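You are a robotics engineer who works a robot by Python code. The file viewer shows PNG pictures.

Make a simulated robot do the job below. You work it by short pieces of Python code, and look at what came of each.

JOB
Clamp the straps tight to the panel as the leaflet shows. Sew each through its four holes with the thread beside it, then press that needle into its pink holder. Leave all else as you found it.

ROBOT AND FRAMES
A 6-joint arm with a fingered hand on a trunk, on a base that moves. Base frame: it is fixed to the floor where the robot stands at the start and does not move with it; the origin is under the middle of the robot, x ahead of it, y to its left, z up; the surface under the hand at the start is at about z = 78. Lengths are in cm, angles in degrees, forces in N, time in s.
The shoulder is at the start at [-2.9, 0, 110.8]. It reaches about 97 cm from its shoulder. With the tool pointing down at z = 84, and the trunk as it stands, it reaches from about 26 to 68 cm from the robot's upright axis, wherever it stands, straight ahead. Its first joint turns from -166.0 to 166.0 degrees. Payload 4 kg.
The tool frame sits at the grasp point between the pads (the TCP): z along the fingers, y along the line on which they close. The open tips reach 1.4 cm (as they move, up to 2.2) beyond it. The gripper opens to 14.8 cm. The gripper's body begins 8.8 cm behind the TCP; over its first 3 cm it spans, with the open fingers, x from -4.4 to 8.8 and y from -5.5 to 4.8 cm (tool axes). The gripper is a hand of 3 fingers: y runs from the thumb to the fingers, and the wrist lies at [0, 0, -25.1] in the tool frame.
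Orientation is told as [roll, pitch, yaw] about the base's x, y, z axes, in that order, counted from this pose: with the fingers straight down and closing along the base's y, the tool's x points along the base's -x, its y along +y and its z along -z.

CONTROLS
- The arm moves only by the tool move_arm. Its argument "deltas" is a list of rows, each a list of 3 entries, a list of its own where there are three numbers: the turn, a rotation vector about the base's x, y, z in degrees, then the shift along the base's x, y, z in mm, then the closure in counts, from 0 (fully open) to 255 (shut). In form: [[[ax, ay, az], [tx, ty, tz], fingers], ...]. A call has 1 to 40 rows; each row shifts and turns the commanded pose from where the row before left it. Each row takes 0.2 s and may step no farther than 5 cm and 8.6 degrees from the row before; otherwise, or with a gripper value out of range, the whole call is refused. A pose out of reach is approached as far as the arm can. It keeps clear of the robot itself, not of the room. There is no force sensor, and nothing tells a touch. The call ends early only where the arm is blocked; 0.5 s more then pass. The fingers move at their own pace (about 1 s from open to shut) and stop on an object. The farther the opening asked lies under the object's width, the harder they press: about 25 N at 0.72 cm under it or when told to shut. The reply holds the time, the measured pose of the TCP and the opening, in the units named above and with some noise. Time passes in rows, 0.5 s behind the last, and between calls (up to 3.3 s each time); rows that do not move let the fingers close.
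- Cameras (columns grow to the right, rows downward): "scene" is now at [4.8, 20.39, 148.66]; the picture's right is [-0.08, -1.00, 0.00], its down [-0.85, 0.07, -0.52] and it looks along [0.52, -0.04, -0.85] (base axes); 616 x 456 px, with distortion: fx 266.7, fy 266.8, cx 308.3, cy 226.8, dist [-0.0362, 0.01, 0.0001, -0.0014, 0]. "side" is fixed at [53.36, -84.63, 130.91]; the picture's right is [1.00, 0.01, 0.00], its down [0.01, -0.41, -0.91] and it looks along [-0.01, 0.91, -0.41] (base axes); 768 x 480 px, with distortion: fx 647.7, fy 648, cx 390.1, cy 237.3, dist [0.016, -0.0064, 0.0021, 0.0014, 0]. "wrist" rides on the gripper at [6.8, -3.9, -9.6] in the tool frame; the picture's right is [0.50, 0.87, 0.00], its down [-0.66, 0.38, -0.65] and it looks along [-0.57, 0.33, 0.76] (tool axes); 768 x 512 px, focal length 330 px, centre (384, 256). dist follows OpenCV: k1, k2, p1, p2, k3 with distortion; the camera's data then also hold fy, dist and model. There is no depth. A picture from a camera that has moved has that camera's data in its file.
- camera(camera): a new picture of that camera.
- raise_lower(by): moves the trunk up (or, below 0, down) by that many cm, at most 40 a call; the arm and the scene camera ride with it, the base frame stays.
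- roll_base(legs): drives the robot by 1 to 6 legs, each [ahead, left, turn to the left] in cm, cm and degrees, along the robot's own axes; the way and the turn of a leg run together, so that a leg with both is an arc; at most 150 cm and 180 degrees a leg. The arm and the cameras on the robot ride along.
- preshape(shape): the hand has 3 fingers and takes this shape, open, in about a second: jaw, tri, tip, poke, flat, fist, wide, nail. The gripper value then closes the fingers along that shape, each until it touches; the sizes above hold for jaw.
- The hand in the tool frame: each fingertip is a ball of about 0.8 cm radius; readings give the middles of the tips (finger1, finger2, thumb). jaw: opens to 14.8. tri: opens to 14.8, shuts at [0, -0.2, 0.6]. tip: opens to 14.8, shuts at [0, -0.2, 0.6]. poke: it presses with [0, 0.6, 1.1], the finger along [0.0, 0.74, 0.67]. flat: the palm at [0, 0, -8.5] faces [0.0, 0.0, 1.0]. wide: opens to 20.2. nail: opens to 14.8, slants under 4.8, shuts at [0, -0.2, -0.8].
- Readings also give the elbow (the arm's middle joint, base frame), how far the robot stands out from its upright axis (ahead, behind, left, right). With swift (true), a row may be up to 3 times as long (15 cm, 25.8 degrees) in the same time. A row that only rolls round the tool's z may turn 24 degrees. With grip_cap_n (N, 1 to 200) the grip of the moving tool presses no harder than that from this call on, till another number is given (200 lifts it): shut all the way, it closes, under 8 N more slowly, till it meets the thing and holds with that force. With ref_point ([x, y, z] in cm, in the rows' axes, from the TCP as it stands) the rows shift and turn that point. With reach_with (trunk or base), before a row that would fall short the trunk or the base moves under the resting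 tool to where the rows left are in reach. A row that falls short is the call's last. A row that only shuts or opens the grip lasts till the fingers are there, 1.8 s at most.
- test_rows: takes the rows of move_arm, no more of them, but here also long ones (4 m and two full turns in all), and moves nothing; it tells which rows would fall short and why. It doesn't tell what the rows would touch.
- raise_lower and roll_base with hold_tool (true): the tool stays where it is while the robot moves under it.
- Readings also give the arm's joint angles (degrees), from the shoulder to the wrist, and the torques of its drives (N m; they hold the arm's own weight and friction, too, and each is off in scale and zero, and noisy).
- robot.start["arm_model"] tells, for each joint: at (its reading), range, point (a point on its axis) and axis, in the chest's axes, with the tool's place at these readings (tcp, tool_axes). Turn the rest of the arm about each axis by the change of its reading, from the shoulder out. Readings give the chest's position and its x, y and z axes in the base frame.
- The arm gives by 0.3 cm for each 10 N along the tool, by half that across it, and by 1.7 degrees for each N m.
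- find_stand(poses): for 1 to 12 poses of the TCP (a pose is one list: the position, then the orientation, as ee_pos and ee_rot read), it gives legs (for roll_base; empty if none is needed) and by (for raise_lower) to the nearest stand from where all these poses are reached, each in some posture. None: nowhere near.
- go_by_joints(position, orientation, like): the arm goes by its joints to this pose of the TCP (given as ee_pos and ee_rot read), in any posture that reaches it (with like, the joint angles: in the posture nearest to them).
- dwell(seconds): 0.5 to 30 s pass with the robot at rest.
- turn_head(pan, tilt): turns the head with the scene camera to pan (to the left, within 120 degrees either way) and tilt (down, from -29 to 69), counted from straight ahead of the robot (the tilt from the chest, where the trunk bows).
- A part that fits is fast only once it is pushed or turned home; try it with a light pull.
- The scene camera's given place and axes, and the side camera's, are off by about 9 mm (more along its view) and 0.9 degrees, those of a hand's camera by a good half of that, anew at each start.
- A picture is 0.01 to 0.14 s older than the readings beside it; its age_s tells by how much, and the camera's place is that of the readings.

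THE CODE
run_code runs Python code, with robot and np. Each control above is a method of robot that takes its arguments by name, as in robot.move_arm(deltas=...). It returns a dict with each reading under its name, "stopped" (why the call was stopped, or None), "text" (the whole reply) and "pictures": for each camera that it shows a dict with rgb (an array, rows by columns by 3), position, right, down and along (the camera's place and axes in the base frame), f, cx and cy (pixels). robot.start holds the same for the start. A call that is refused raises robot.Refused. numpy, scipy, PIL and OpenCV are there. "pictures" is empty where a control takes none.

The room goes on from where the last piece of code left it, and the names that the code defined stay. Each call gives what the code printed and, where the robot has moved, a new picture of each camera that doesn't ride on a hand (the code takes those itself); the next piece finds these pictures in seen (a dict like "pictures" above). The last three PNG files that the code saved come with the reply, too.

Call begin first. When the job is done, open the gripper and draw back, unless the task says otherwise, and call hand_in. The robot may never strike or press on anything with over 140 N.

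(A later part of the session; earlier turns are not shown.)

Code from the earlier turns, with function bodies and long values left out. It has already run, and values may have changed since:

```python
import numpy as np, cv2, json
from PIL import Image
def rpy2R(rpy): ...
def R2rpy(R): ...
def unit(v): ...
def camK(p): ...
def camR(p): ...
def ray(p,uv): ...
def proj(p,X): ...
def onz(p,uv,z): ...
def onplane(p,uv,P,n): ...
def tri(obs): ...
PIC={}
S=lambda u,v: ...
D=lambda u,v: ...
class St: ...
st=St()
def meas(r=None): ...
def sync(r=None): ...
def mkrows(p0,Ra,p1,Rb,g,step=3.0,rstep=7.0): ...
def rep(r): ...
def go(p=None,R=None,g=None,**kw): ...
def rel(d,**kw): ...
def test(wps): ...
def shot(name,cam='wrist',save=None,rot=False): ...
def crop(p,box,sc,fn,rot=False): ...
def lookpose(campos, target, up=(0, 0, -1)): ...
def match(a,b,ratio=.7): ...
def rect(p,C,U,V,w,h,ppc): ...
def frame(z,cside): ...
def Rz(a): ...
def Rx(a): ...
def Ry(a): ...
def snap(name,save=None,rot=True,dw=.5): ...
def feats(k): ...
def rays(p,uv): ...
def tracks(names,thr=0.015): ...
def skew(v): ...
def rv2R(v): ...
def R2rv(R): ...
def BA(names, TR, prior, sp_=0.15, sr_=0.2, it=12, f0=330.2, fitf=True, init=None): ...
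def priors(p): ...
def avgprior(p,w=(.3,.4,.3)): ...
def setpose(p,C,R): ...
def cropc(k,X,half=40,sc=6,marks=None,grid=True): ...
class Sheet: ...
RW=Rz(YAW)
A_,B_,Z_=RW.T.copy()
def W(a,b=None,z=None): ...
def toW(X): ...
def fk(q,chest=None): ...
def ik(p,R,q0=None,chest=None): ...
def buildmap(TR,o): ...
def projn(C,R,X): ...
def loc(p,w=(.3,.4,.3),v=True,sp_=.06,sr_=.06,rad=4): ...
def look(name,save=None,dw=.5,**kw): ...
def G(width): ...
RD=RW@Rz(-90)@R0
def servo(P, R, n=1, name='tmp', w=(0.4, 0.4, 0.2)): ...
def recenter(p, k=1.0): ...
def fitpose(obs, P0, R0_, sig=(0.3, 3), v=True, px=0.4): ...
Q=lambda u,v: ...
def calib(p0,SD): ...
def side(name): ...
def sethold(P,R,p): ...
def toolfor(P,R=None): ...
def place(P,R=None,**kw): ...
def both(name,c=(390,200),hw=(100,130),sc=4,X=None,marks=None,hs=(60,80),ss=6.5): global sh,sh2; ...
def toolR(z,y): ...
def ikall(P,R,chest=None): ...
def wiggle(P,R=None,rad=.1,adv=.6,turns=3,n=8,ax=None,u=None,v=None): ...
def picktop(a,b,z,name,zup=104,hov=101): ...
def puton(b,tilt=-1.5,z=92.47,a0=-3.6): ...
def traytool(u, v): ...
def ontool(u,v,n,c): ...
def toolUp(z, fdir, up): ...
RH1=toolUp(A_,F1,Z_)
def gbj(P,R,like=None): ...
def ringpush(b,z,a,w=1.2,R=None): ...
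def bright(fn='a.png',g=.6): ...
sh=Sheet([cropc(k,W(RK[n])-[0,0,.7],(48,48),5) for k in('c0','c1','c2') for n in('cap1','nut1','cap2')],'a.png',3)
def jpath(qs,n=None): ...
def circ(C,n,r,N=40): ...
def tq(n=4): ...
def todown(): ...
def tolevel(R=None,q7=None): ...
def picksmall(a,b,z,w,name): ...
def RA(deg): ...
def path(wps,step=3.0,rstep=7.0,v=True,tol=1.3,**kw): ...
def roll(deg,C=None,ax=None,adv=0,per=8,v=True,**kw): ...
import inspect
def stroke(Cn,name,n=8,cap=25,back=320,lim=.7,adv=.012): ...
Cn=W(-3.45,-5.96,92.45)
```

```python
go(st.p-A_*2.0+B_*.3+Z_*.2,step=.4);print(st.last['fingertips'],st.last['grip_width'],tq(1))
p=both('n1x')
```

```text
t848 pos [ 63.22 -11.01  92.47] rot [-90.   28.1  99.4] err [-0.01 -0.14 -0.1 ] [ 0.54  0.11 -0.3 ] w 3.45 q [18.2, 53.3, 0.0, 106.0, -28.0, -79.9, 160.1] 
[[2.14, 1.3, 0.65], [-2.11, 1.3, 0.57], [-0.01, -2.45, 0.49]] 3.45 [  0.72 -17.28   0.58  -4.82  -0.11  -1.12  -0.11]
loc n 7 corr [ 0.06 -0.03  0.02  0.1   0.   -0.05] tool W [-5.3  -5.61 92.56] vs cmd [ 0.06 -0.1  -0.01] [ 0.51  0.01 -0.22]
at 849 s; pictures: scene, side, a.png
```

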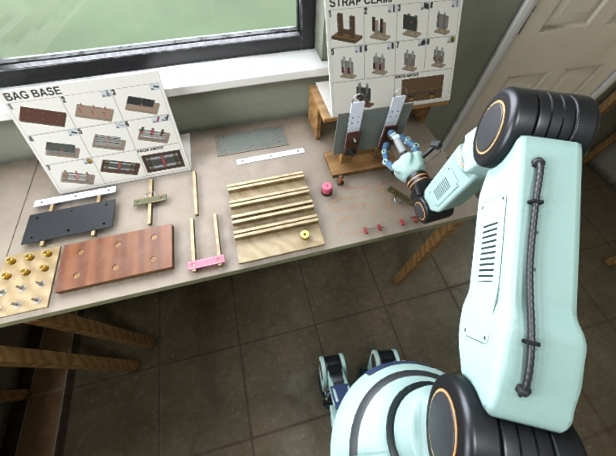

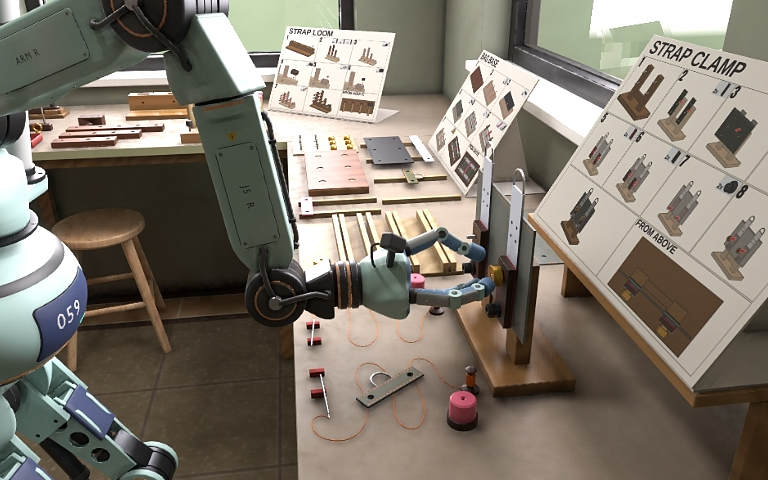

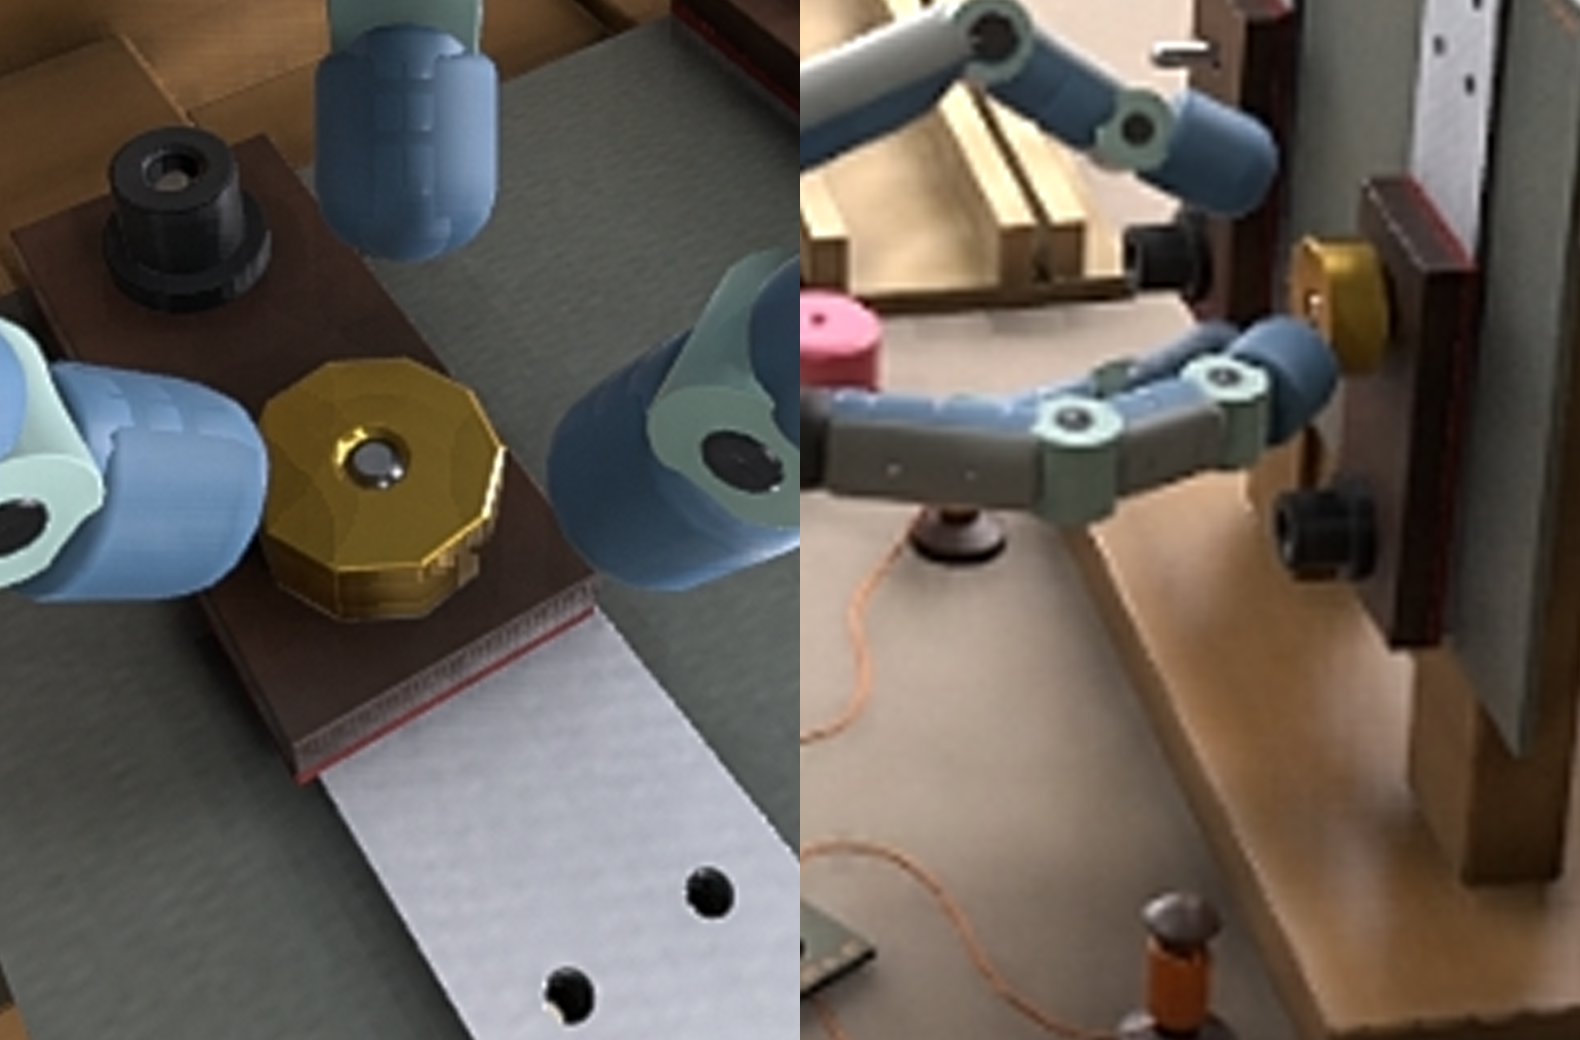

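```python
def rect(p,C,u,v,half=2.0,n=300):
    s=np.linspace(-half,half,n);U,V=np.meshgrid(s,-s)
    X=C+U[...,None]*u+V[...,None]*v
    uv=np.array([proj(p,x) for x in X[::10,::10].reshape(-1,3)]).reshape(n//10,n//10,2)
    src=np.stack([U[::10,::10].ravel(),V[::10,::10].ravel()],1)
    H,_=cv2.findHomography(src,uv.reshape(-1,2))
    m=cv2.perspectiveTransform(np.stack([U,V],-1).reshape(1,-1,2),H).reshape(n,n,2).astype(np.float32)
    return cv2.remap(np.ascontiguousarray(p['rgb']),m[...,0],m[...,1],cv2.INTER_CUBIC)
def tighten(Cn,name,cap=40,n=7,d=10,q0=-100):
    go(g=G(3.3),v=False)
    go(Cn-A_*2-st.R@[.12,-.05,0],v=False)
    roll(q0-st.last['joint angles'][6],C=Cn,v=False)
    go(st.p+A_*2,step=.7,v=False)
    go(g=255,grip_cap_n=cap,v=False);print(st.last['fingertips'],st.last['grip_width'],tq(1))
    Cf=W(-3.32,np.sign(toW(Cn)[1])*6,92.5)
    ims=[rect(snap(name+'0'),Cf,-B_,Z_)]
    for i in range(n):
        r=roll(d,C=Cn,v=False);t=tq(1)
        print(i,np.round(toW(np.array(st.last['ee_pos'])),2),st.last['joint angles'][6],r['joint torques'][6],np.round(t,2),st.last['grip_width'],st.last['fingertips'])
        ims.append(rect(snap(name+'%d'%(i+1)),Cf,-B_,Z_))
        if abs(t[6])>1.0 or abs(t[0])>7 or st.last['grip_width']<2.0: break
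    while len(ims)%4: ims.append(ims[0]*0)
    Image.fromarray(np.vstack([np.hstack(ims[i:i+4]) for i in range(0,len(ims),4)])).save('a.png')
Cn=W(-3.3,-5.94,92.5)
tighten(Cn,'n1y')
```

```text
[[1.45, 0.79, 0.53], [-1.22, 0.52, 0.54], [-0.03, -1.63, 0.62]] 1.71 [ -0.31 -14.03   0.44  -2.55  -0.5    0.47   0.09]
0 [-3.52 -6.15 93.1 ] -88.9 0.07 [ -0.23 -12.63   0.62  -2.28  -0.17   1.62   0.01] 1.68 [[1.98, 0.43, 0.6], [-0.95, 0.66, 0.32], [-0.03, -1.27, 0.37]]
at 862 s; pictures: scene, side, a.png
```

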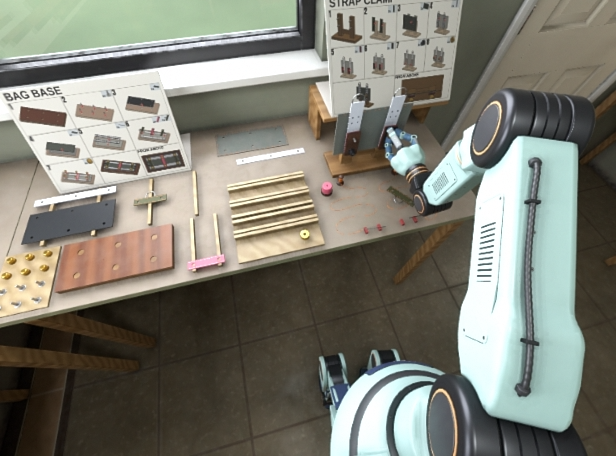

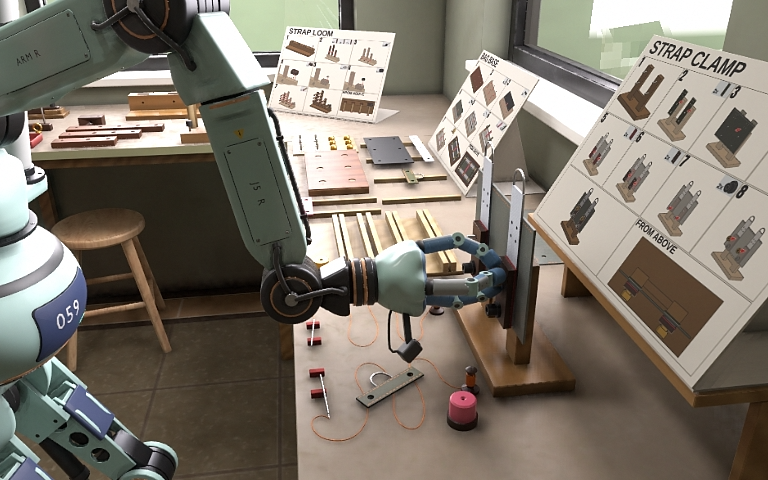

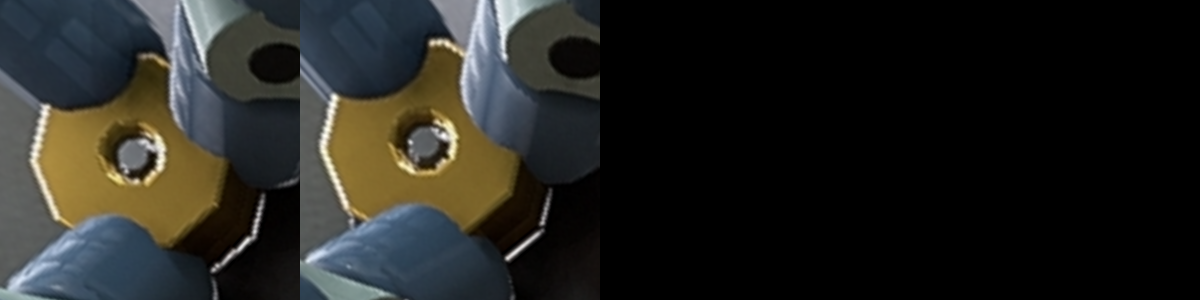

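```python
def more(Cn,name,n=8,d=10,wmin=1.3):
    Cf=W(-3.32,np.sign(toW(Cn)[1])*6,92.5)
    ims=[]
    for i in range(n):
        r=roll(d,C=Cn,v=False);t=tq(1)
        print(i,np.round(toW(np.array(st.last['ee_pos'])),2),st.last['joint angles'][6],r['joint torques'][6],np.round(t,2),st.last['grip_width'],st.last['fingertips'])
        ims.append(rect(snap(name+'%d'%(i+1)),Cf,-B_,Z_))
        if abs(t[6])>1.0 or abs(t[0])>8 or st.last['grip_width']<wmin: break
    while len(ims)%4: ims.append(ims[0]*0)
    Image.fromarray(np.vstack([np.hstack(ims[i:i+4]) for i in range(0,len(ims),4)])).save('a.png')
more(Cn,'n1z',n=4)
```

```text
0 [-3.51 -6.2  93.21] -79.0 -0.16 [ -3.32 -10.96   0.75  -0.32  -0.92   1.41  -0.05] 1.65 [[2.14, -0.03, 0.46], [-0.64, 0.77, 0.29], [0.05, -1.17, 0.32]]
1 [-3.39 -6.56 93.39] -69.0 -0.2 [-8.35 -7.78  0.47  5.36 -2.59  2.72 -0.01] 1.37 [[0.99, -1.64, -0.44], [-0.23, 1.28, 0.25], [0.05, -0.8, 0.18]]
at 867 s; pictures: scene, side, a.png
```

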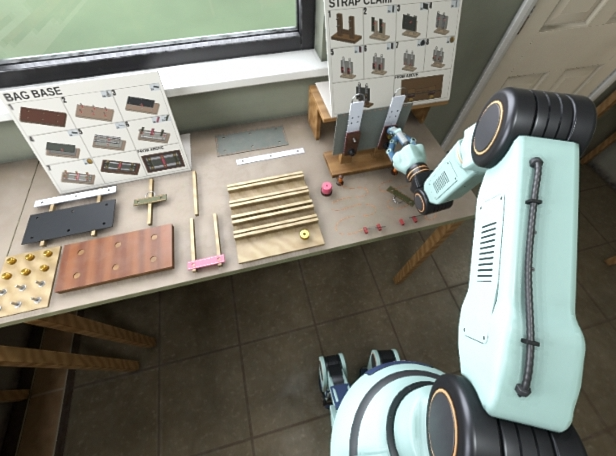

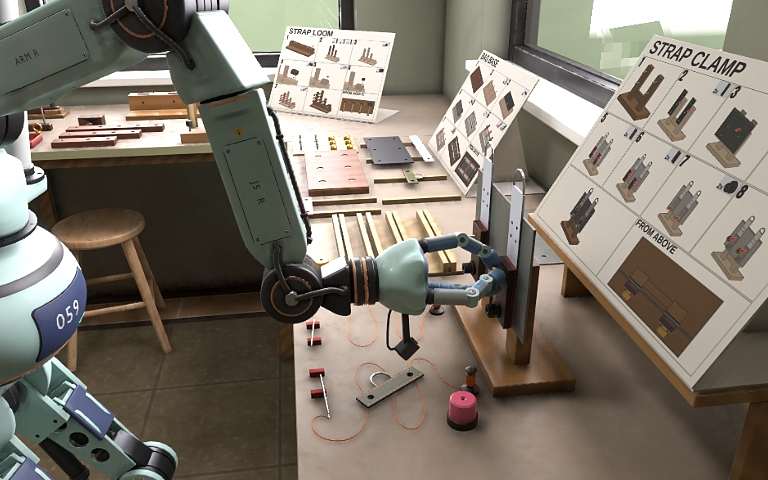

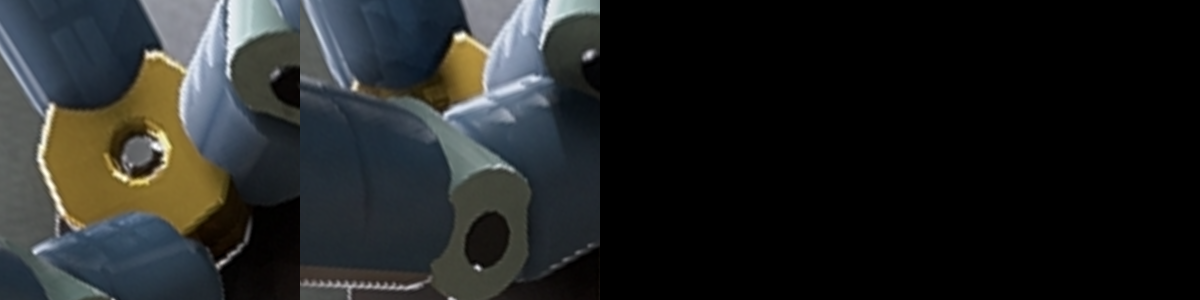

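```python
go(st.p+Z_*.5-B_*.4,g=G(2.6),grip_cap_n=15,v=False);print(st.last['fingertips'],st.last['grip_width'],tq(1))
go(st.p-A_*1.2,g=G(3.3),step=.4,v=False);print(st.last['fingertips'],st.last['grip_width'],tq(1))
go(Cn-A_*2.5-st.R@[.12,-.05,0],step=.4,v=False);print(st.last['fingertips'],st.last['grip_width'],tq(1))
p=look('n1aa')
Cf=W(-3.32,-6,92.5)
Image.fromarray(np.hstack([rect(PIC[k],Cf,-B_,Z_,n=400) for k in ['n1x','n1y0','n1aa']])).save('a.png')
```

```text
[[1.29, -1.69, -0.37], [-0.35, 1.34, 0.3], [0.08, -1.11, 0.19]] 1.76 [  0.53 -19.28   0.23  -7.68   0.13  -1.5   -0.12]
[[2.21, 1.21, 0.6], [-2.11, 1.21, 0.58], [0.03, -2.52, 0.6]] 3.28 [  0.86 -18.09   0.49  -5.84  -0.05  -1.19  -0.15]
[[2.25, 1.21, 0.61], [-2.11, 1.21, 0.58], [0.03, -2.52, 0.6]] 3.28 [  0.94 -17.3    0.6   -4.8   -0.11  -1.09  -0.16]
loc n 0 corr [0. 0. 0. 0. 0. 0.] tool W [-5.77 -5.96 92.63] vs cmd [ 0.03 -0.05 -0.  ] [ 0.39  0.05 -0.02]
at 872 s; pictures: scene, side, a.png
```

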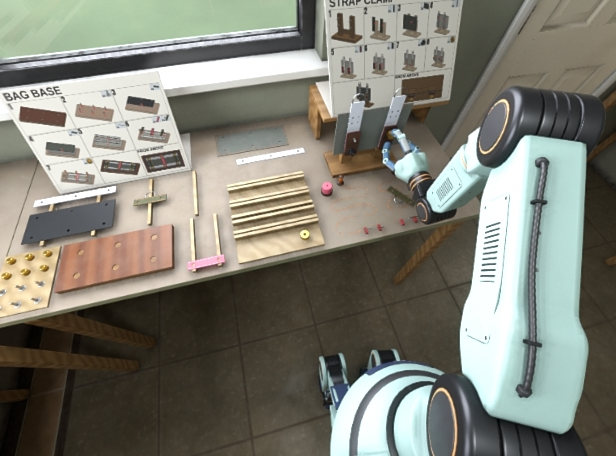

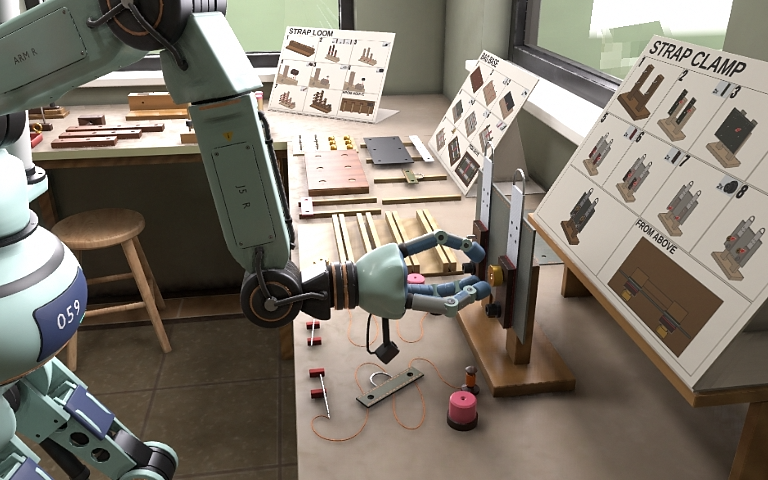

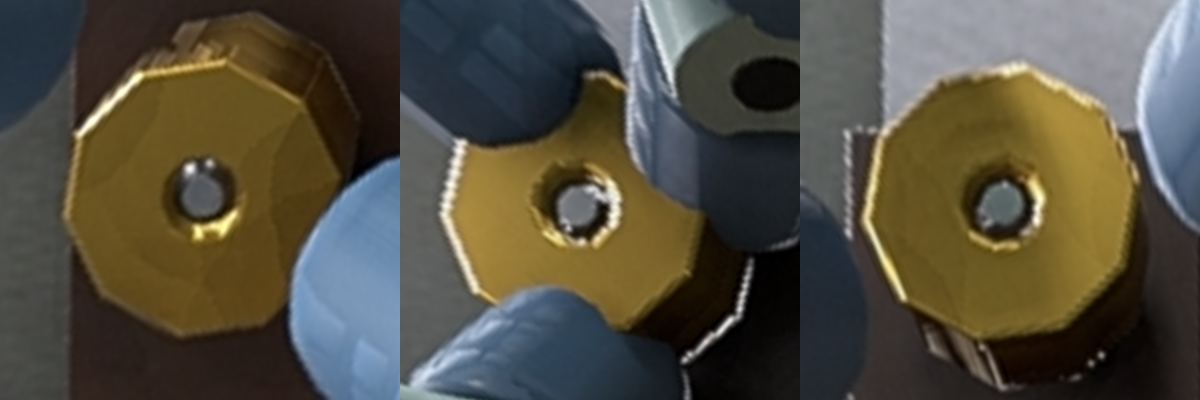

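```python
def tighten(Cn,name,cap=22,n=7,d=8,q0=None,off=(.1,-.05)):
    go(g=G(3.3),v=False)
    go(Cn-A_*2-st.R@[off[0],off[1],0],v=False)
    if q0 is not None: roll(q0-st.last['joint angles'][6],C=Cn,v=False)
    go(st.p+A_*2,step=.7,v=False);t0=tq(2)
    go(g=255,grip_cap_n=cap,v=False);print(st.last['fingertips'],st.last['grip_width'],t0,tq(1))
    Cf=W(-3.32,np.sign(toW(Cn)[1])*6,92.5)
    ims=[rect(snap(name+'0'),Cf,-B_,Z_)]
    for i in range(n):
        r=roll(d,C=Cn,v=False);t=tq(1)-t0;ft=np.array(st.last['fingertips'])
        print(i,np.round(toW(np.array(st.last['ee_pos'])),2),st.last['joint angles'][6],np.round(r['joint torques'][6]-t0[6],2),np.round(t,2),st.last['grip_width'],st.last['fingertips'])
        ims.append(rect(snap(name+'%d'%(i+1)),Cf,-B_,Z_))
        if abs(t[6])>1.0 or abs(t[0])>7 or abs(t[1])>8 or st.last['grip_width']<1.9 or ft[0,1]<0.2: break
    while len(ims)%4: ims.append(ims[0]*0)
    Image.fromarray(np.vstack([np.hstack(ims[i:i+4]) for i in range(0,len(ims),4)])).save('a.png')
Cn=W(-3.45,-5.96,92.5)
tighten(Cn,'n1b',q0=40)
```

```text
[[1.71, 0.98, 0.59], [-1.18, 0.7, 0.48], [-0.01, -1.76, 0.63]] 2.09 [  0.86 -18.08   0.57  -5.29  -0.11  -1.1   -0.08] [ -0.15 -18.39   0.43  -5.25  -0.5   -1.59   0.04]
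0 [-3.46 -6.17 92.38] 48.8 0.03 [-0.44  0.65  0.07  1.24 -0.17  0.06  0.08] 2.07 [[1.72, 0.83, 0.52], [-1.12, 0.9, 0.45], [0.03, -1.61, 0.52]]
1 [-3.58 -6.33 92.41] 56.6 0.2 [-0.38  1.3  -0.06  2.3  -0.34  0.5   0.2 ] 2.05 [[1.15, 1.33, 0.45], [-1.11, 0.79, 0.53], [0.06, -1.74, 0.49]]
2 [-3.35 -6.53 92.41] 64.9 0.29 [-2.48  1.46  0.1   2.52 -0.77  0.28  0.26] 2.13 [[1.4, 1.11, 0.43], [-0.89, 0.85, 0.4], [0.01, -1.86, 0.63]]
3 [-3.45 -6.43 92.4 ] 72.5 0.3 [-4.88  1.3  -0.08  2.35 -1.18 -0.01  0.3 ] 2.16 [[1.62, 0.93, 0.48], [-0.83, 0.84, 0.4], [-0.09, -1.93, 0.52]]
4 [-3.47 -6.55 92.24] 80.3 0.43 [-4.58  0.26 -0.17  1.54 -1.09 -0.44  0.36] 2.17 [[1.63, 0.69, 0.59], [-0.83, 0.84, 0.4], [-0.09, -1.93, 0.52]]
5 [-3.48 -5.63 92.45] 88.5 0.34 [ 7.02  2.59 -0.09 -0.11  1.81  1.78 -0.12] 2.04 [[1.54, 0.91, 0.59], [-1.0, -1.2, -0.17], [0.01, -1.33, 0.28]]
at 890 s; pictures: scene, side, a.png
```

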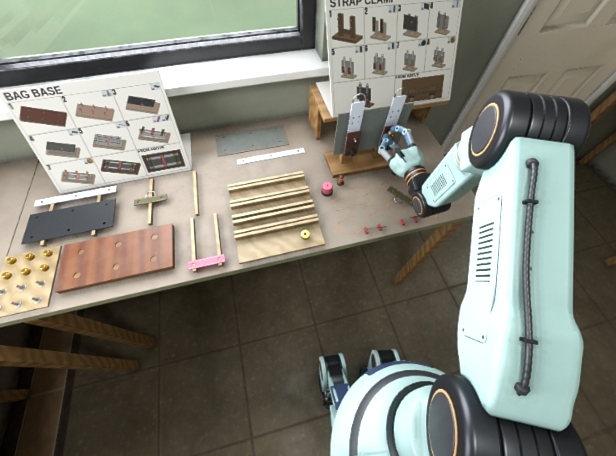

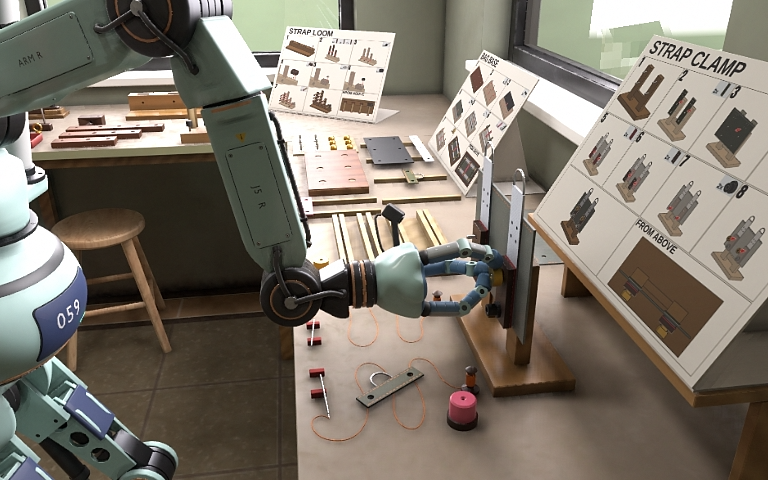

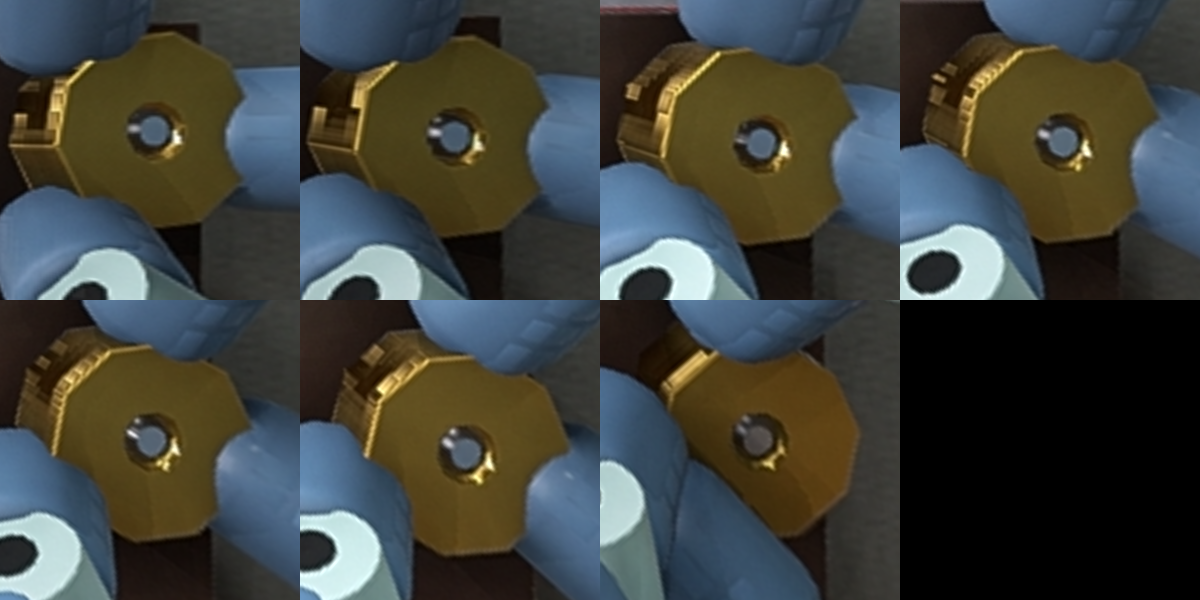

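```python
def letgo():
    mp,mR=meas(st.last)
    go(st.p+(mp-st.p)*.8,g=G(2.6),grip_cap_n=12,v=False);print(st.last['fingertips'],st.last['grip_width'],tq(1))
    go(st.p-A_*1.2,g=G(3.3),step=.4,v=False);print(st.last['fingertips'],st.last['grip_width'],tq(1))
    go(st.p-A_*2.5,step=.6,v=False);print(st.last['fingertips'],st.last['grip_width'],tq(1))
letgo()
p=look('n1c');i0=cropc(p,(390,230),(110,110),3)
go(W(-12,-4,94),RH1)
todown(); go(g=G(3.5),grip_cap_n=12)
print(st.last['joint angles'])
Sheet([i0],'b.png')
picksmall(-23.54,26.62,80.42,3.5,'nut2')
```

```text
[[1.9, 0.75, 0.57], [-1.01, -1.21, -0.28], [-0.05, -1.7, 0.41]] 2.31 [  2.49 -17.51   0.53  -5.36   0.36  -0.83  -0.16]
[[2.19, 1.14, 0.6], [-2.23, 1.33, 0.65], [-0.01, -2.49, 0.65]] 3.38 [  0.95 -17.3    0.45  -5.09  -0.07  -1.07  -0.08]
[[2.19, 1.14, 0.6], [-2.23, 1.33, 0.65], [-0.01, -2.49, 0.65]] 3.38 [  1.04 -16.91   0.34  -4.64  -0.14  -1.04  -0.07]
loc n 10 corr [-0.02 -0.06 -0.03  0.01  0.   -0.04] tool W [-7.27 -5.77 92.46] vs cmd [-0.07 -0.12 -0.05] [ 0.23 -0.08 -0.13]
t896 pos [ 56.43 -10.69  93.96] rot [ 90.3  60.5 -80.4] err [ 0.01 -0.21 -0.04] [ 0.52 -0.06 -0.21] w 3.38 q [20.8, 48.8, 0.0, 119.5, -29.9, -88.4, 64.9] 
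t903 pos [40.38 24.41 99.88] rot [ -0.1   0.1 -80.4] err [-0.04  0.06 -0.12] [0.08 0.12 0.05] w 3.39 q [-29.7, 20.8, 0.0, 97.1, -5.0, 54.8, 22.6] 
t903 pos [40.37 24.41 99.89] rot [  0.    0.1 -80.4] err [-0.05  0.06 -0.11] [0.1  0.02 0.05] w 3.52 q [-29.7, 20.8, 0.0, 97.1, -5.0, 54.8, 22.7] 
[-29.7, 20.8, 0.0, 97.1, -5.0, 54.8, 22.7]
loc n 7 corr [-0.01  0.02 -0.05  0.06  0.02 -0.02] tool W [-23.65  26.66  83.91] vs cmd [-0.11  0.04 -0.09] [0.13 0.02 0.02]
loc n 6 corr [ 0.01  0.01 -0.01  0.04 -0.03  0.  ] tool W [-23.48  26.63  80.52] vs cmd [0.06 0.01 0.1 ] [ 0.09 -0.06  0.02]
loc n 8 corr [ 0.01  0.02 -0.02  0.07 -0.03 -0.01] tool W [-23.48  26.66  80.5 ] vs cmd [0.06 0.04 0.08] [ 0.13 -0.06  0.  ]
[[1.65, 0.99, 0.63], [-1.56, 0.94, 0.48], [0.05, -1.94, 0.62]] 2.3
loc n 7 corr [ 0.01  0.01 -0.02  0.05 -0.03 -0.01] tool W [-23.45  26.64  84.4 ] vs cmd [ 0.09  0.02 -0.02] [ 0.1  -0.02  0.02]
[[1.52, 0.88, 0.57], [-1.56, 0.94, 0.48], [0.05, -1.94, 0.62]] 2.3
at 911 s; pictures: scene, side, b.png, a.png
```

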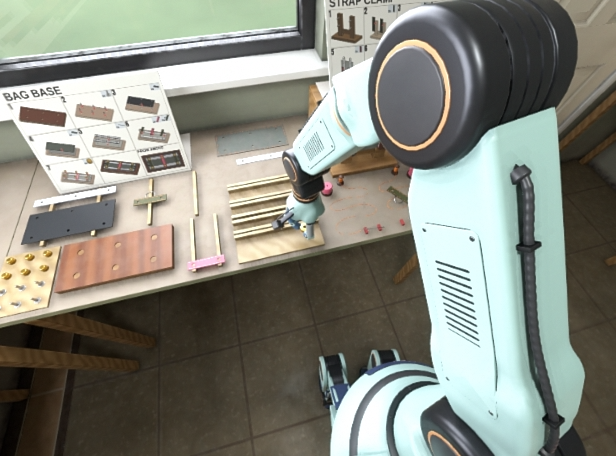

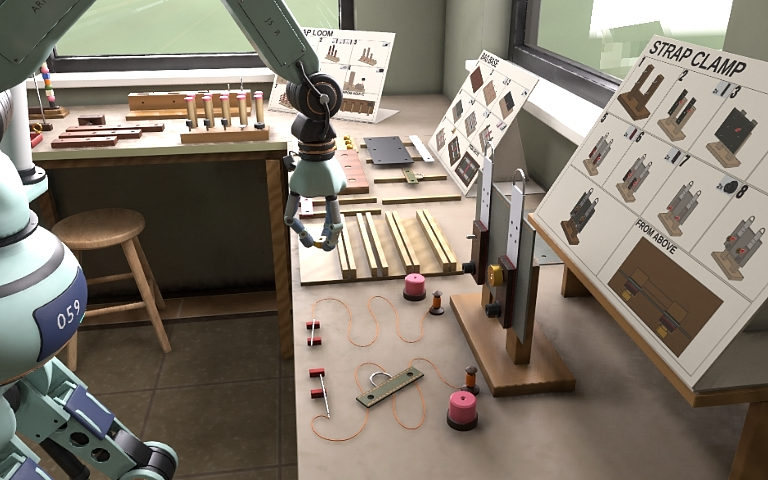

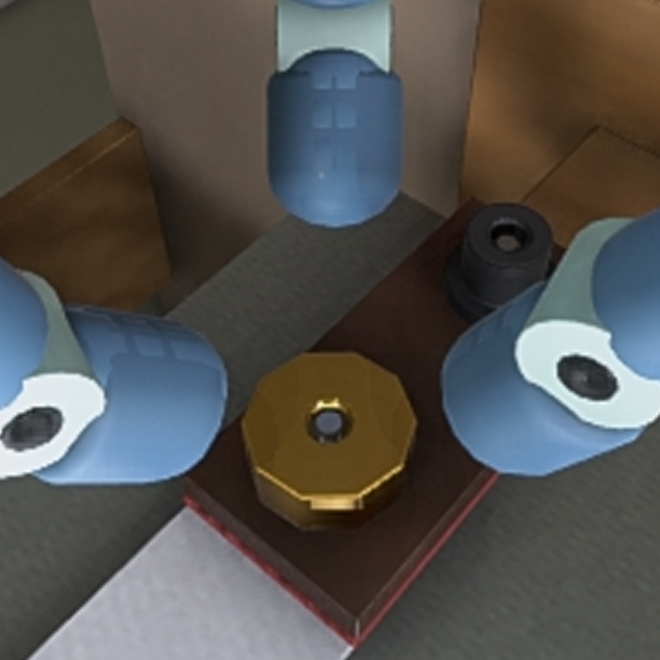

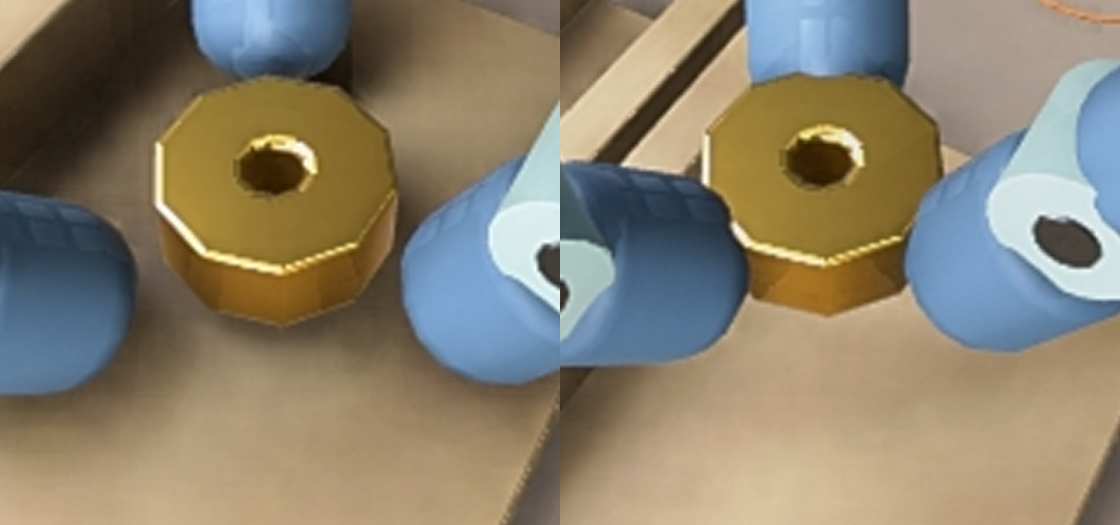

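```python
go(W(-22,30,106),RD,v=False)
qh=[q for q in ikall(W(-18,30,102),RH1) if q[5]<0][0];q0=np.array(st.last['joint angles']);qm=(q0+qh)/2;qm[5]=-15;qm[4]=q0[4];qm[6]=q0[6]
print(np.round(q0),np.round(qm),np.round(qh))
w=jpath([qm,qh]);print(len(w));test(w)
```

```text
[-27.  16.   0.  94.  -4.  63.  19.] [-31.  25.   0. 117.  -4. -15.  19.] [-35.  34.   0. 140.  25. -93.  56.]
30
at 913 s; pictures: scene, side
```

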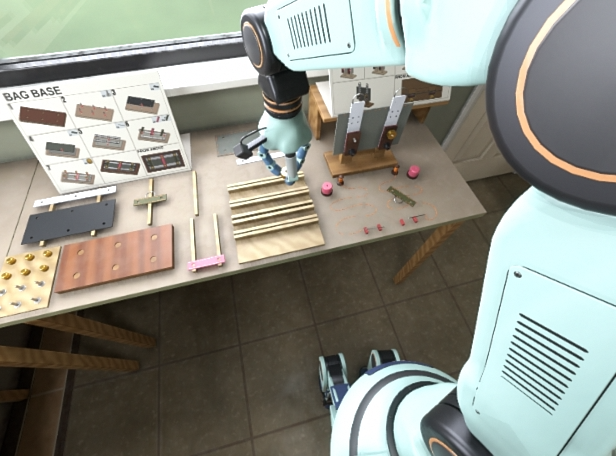

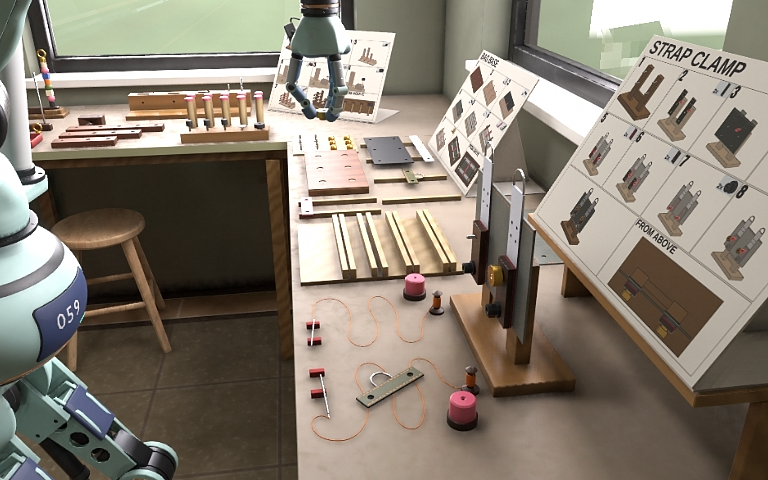

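```python
r=test(w);print(r if not isinstance(r,dict) else r['text'])
```

```text
every row is in reach
fingertips at the last pose, as now bent (base frame): [[45.4, 22.2, 104.0], [45.5, 20.6, 101.2], [45.0, 23.7, 101.1]]
at 913 s; pictures: scene, side
```

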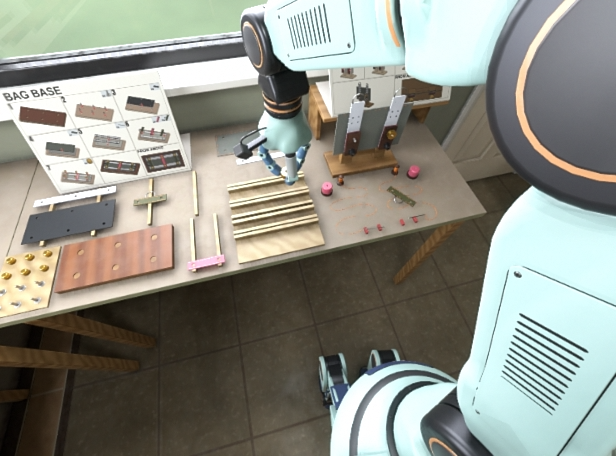

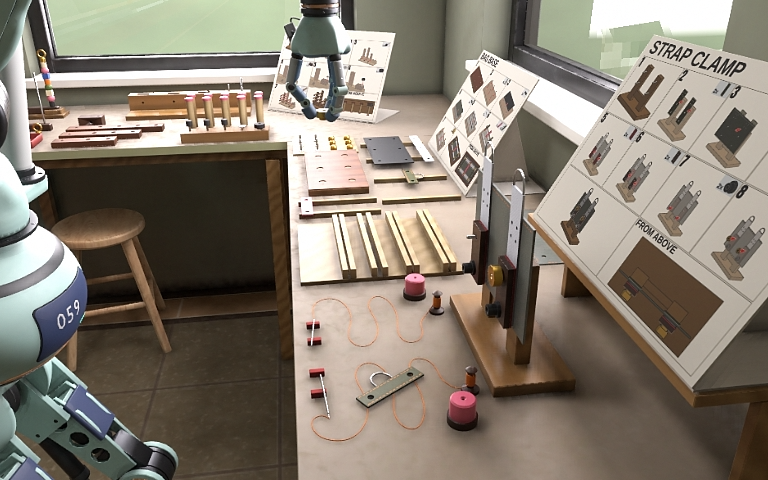

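```python
path(w,rstep=8.5)
go(W(-12,6,96),RH1,v=False)
roll(-159-st.last['joint angles'][6])
print(st.last['joint angles'])
go(W(-7.5,6,92.5)-st.R@[.05,0,0])
p=both('n2a',X=W(-4,6,92))
print(st.last['fingertips'])
# in-hand offset of the nut from the top face's bore
```

```text
t919 pos [ 44.86  22.1  102.24] rot [ 89.5  59.9 -80.8] err [0.14 0.06 0.29] [-0.08  0.28  0.12] w 2.27 q [-34.7, 33.4, 0.0, 140.0, 24.7, -92.2, 55.7] 
t928 pos [54.81 -0.58 95.88] rot [-90.2 -20.   99.5] err [ 0.05  0.04 -0.12] [-0.26 -0.23 -0.12] w 2.33 q [7.4, 44.0, 0.0, 128.3, -16.8, -91.1, -159.1] 
[7.4, 44.0, 0.0, 128.3, -16.8, -91.1, -159.1]
t928 pos [59.19  0.05 92.64] rot [-90.1 -20.2  99.7] err [-0.   -0.13  0.12] [-0.08 -0.11  0.12] w 2.28 q [5.5, 50.4, 0.0, 118.2, -15.1, -87.6, -158.2] 
loc n 9 corr [ 0.02 -0.04  0.04  0.02 -0.03 -0.04] tool W [-7.46  5.93 92.62] vs cmd [ 0.04 -0.11  0.1 ] [ 0.02 -0.11 -0.03]
[[1.61, 0.99, 0.63], [-1.49, 1.03, 0.48], [0.0, -1.81, 0.44]]
at 929 s; pictures: scene, side, a.png
```

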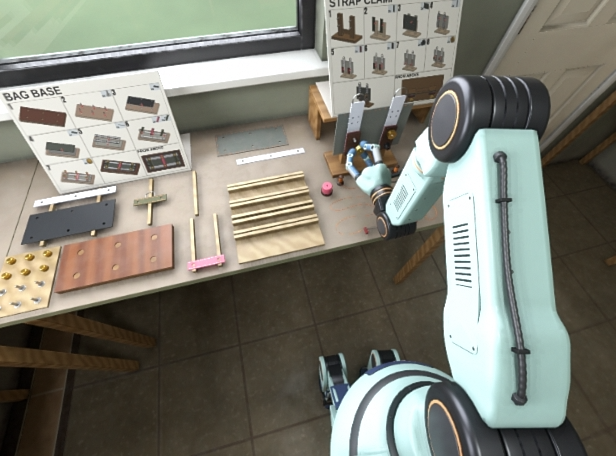

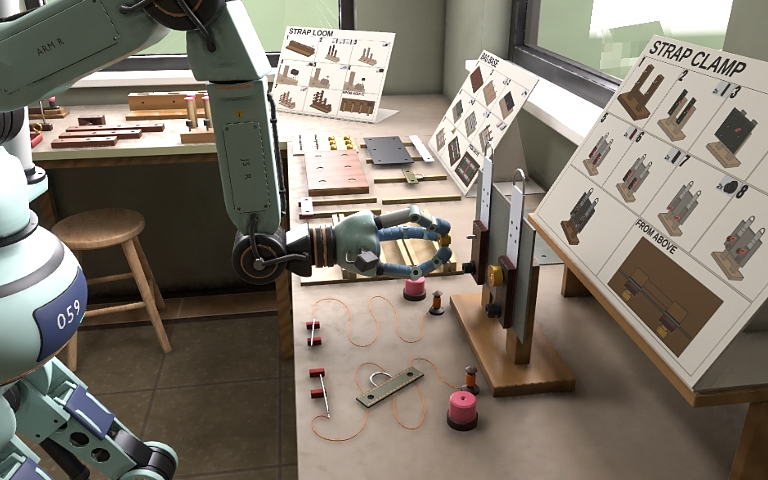

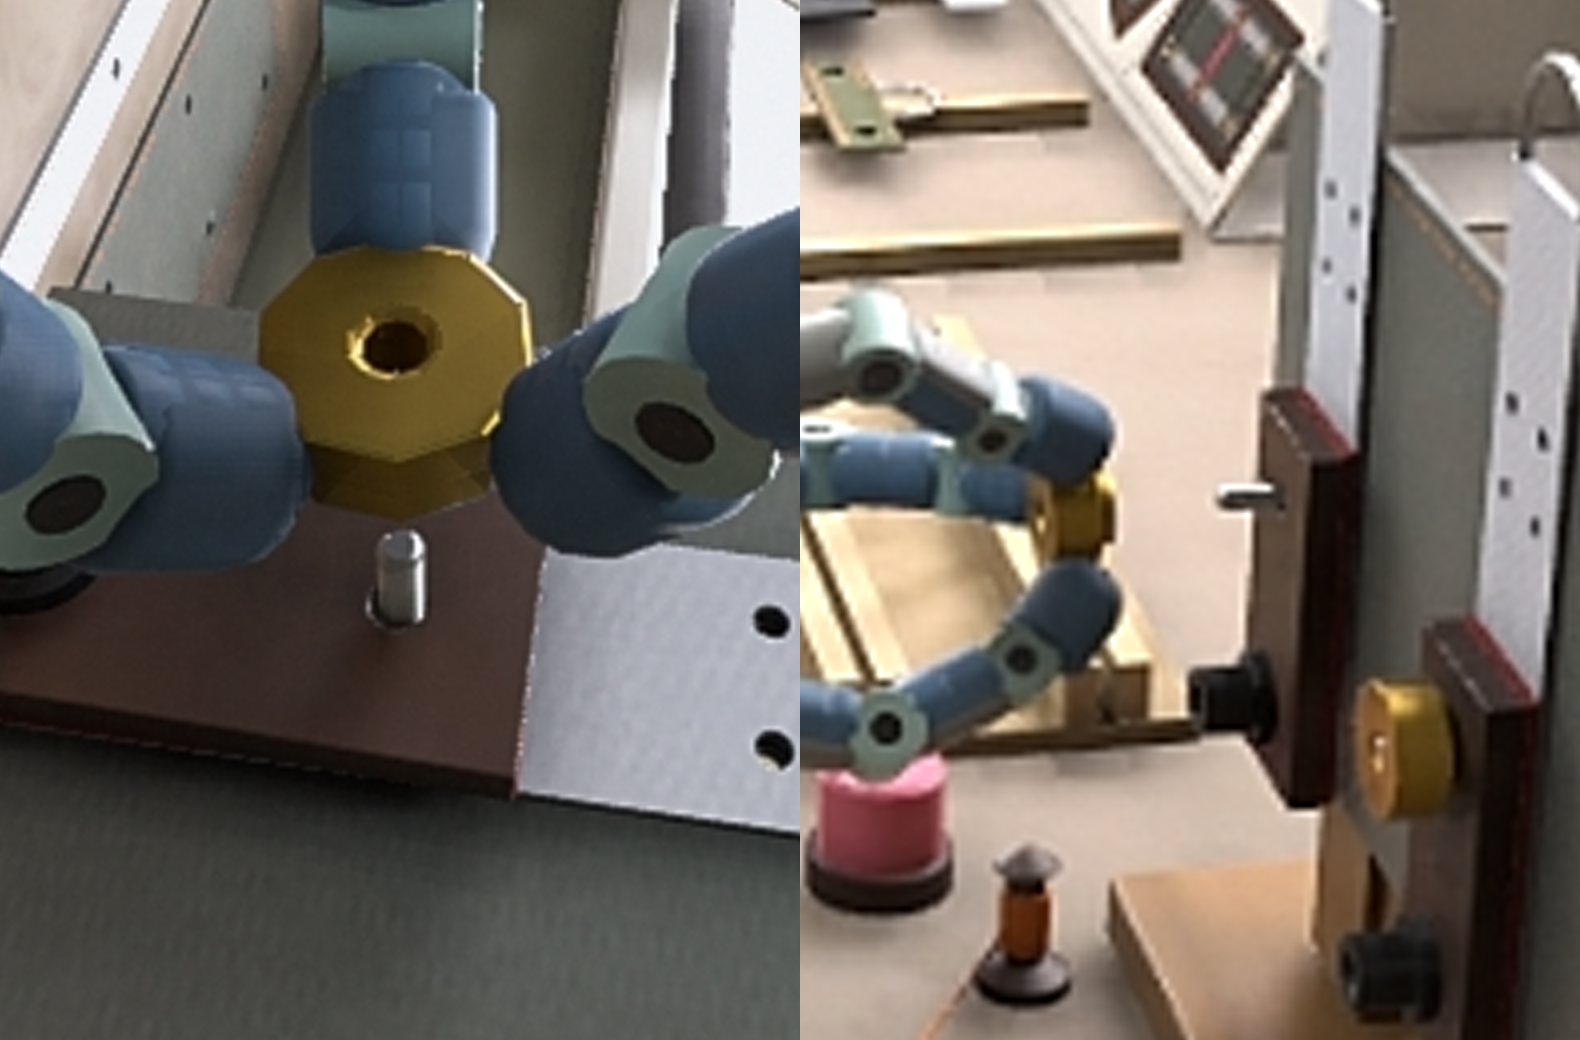

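```python
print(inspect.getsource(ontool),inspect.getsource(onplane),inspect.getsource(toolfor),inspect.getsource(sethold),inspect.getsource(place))
pp,uv=sh(394,345);h=ontool(uv[0],uv[1],[0,0,1],.2);print(h)
pp,uv=sh(401,546);X=onplane(pp,uv[0],uv[1],W(-3.3,0,0),A_) if len(inspect.signature(onplane).parameters)==5 else None
print(X if X is None else (toW(X), p['TR'].T@(X-p['TP'])))
```

```text
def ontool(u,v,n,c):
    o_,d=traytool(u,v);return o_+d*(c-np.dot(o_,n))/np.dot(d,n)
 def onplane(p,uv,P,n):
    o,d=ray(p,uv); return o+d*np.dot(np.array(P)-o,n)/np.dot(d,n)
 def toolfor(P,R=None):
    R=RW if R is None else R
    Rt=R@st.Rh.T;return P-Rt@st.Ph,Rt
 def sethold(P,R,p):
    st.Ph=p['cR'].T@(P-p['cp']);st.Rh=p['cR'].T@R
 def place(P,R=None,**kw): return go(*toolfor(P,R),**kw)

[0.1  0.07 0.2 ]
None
at 929 s; pictures: none, as the robot has not moved
```

```python
X=onplane(pp,uv,W(-3.3,0,0),A_);print(toW(X), p['TR'].T@(X-p['TP']))
recenter(p,.7)
off=st.R@[.1,.07,0]
go(W(-5.3,6,92.5)-off,step=.8,v=False)
p=look('n2b');i0=cropc(p,(390,200),(90,100),3);print(tq(1))
st.Ph=np.array([.1,.07,0]);st.Rh=st.R.T@RW
wiggle(W(-5.3,6,92.5),RW,rad=.08,adv=.9,turns=3)
p=look('n2c');i1=cropc(p,(390,200),(90,100),3);print(tq(1))
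Sheet([i0,i1],'a.png')
```

```text
[-3.3   5.92 92.53] [0.05 0.09 4.16]
loc n 5 corr [ 0.02 -0.04  0.01  0.02  0.   -0.03] tool W [-5.28  6.03 92.69] vs cmd [ 0.02 -0.04  0.09] [-0.04 -0.02 -0.04]
[  0.19 -17.02   0.34  -3.96  -0.22  -1.24  -0.19]
t936 pos [62.3   0.61 92.66] rot [-90.1 -20.2  99.6] err [ 0.05 -0.1   0.06] [-0.11 -0.04  0.04] w 2.29 q [4.3, 51.3, 0.0, 112.5, -14.0, -82.8, -157.3] 
loc n 11 corr [ 0.08 -0.01 -0.    0.   -0.03 -0.04] tool W [-4.25  6.02 92.62] vs cmd [ 0.15 -0.05  0.02] [-0.04 -0.07 -0.04]
[  0.1  -17.41   0.81  -4.17  -0.23  -1.21  -0.16]
at 937 s; pictures: scene, side, a.png
```

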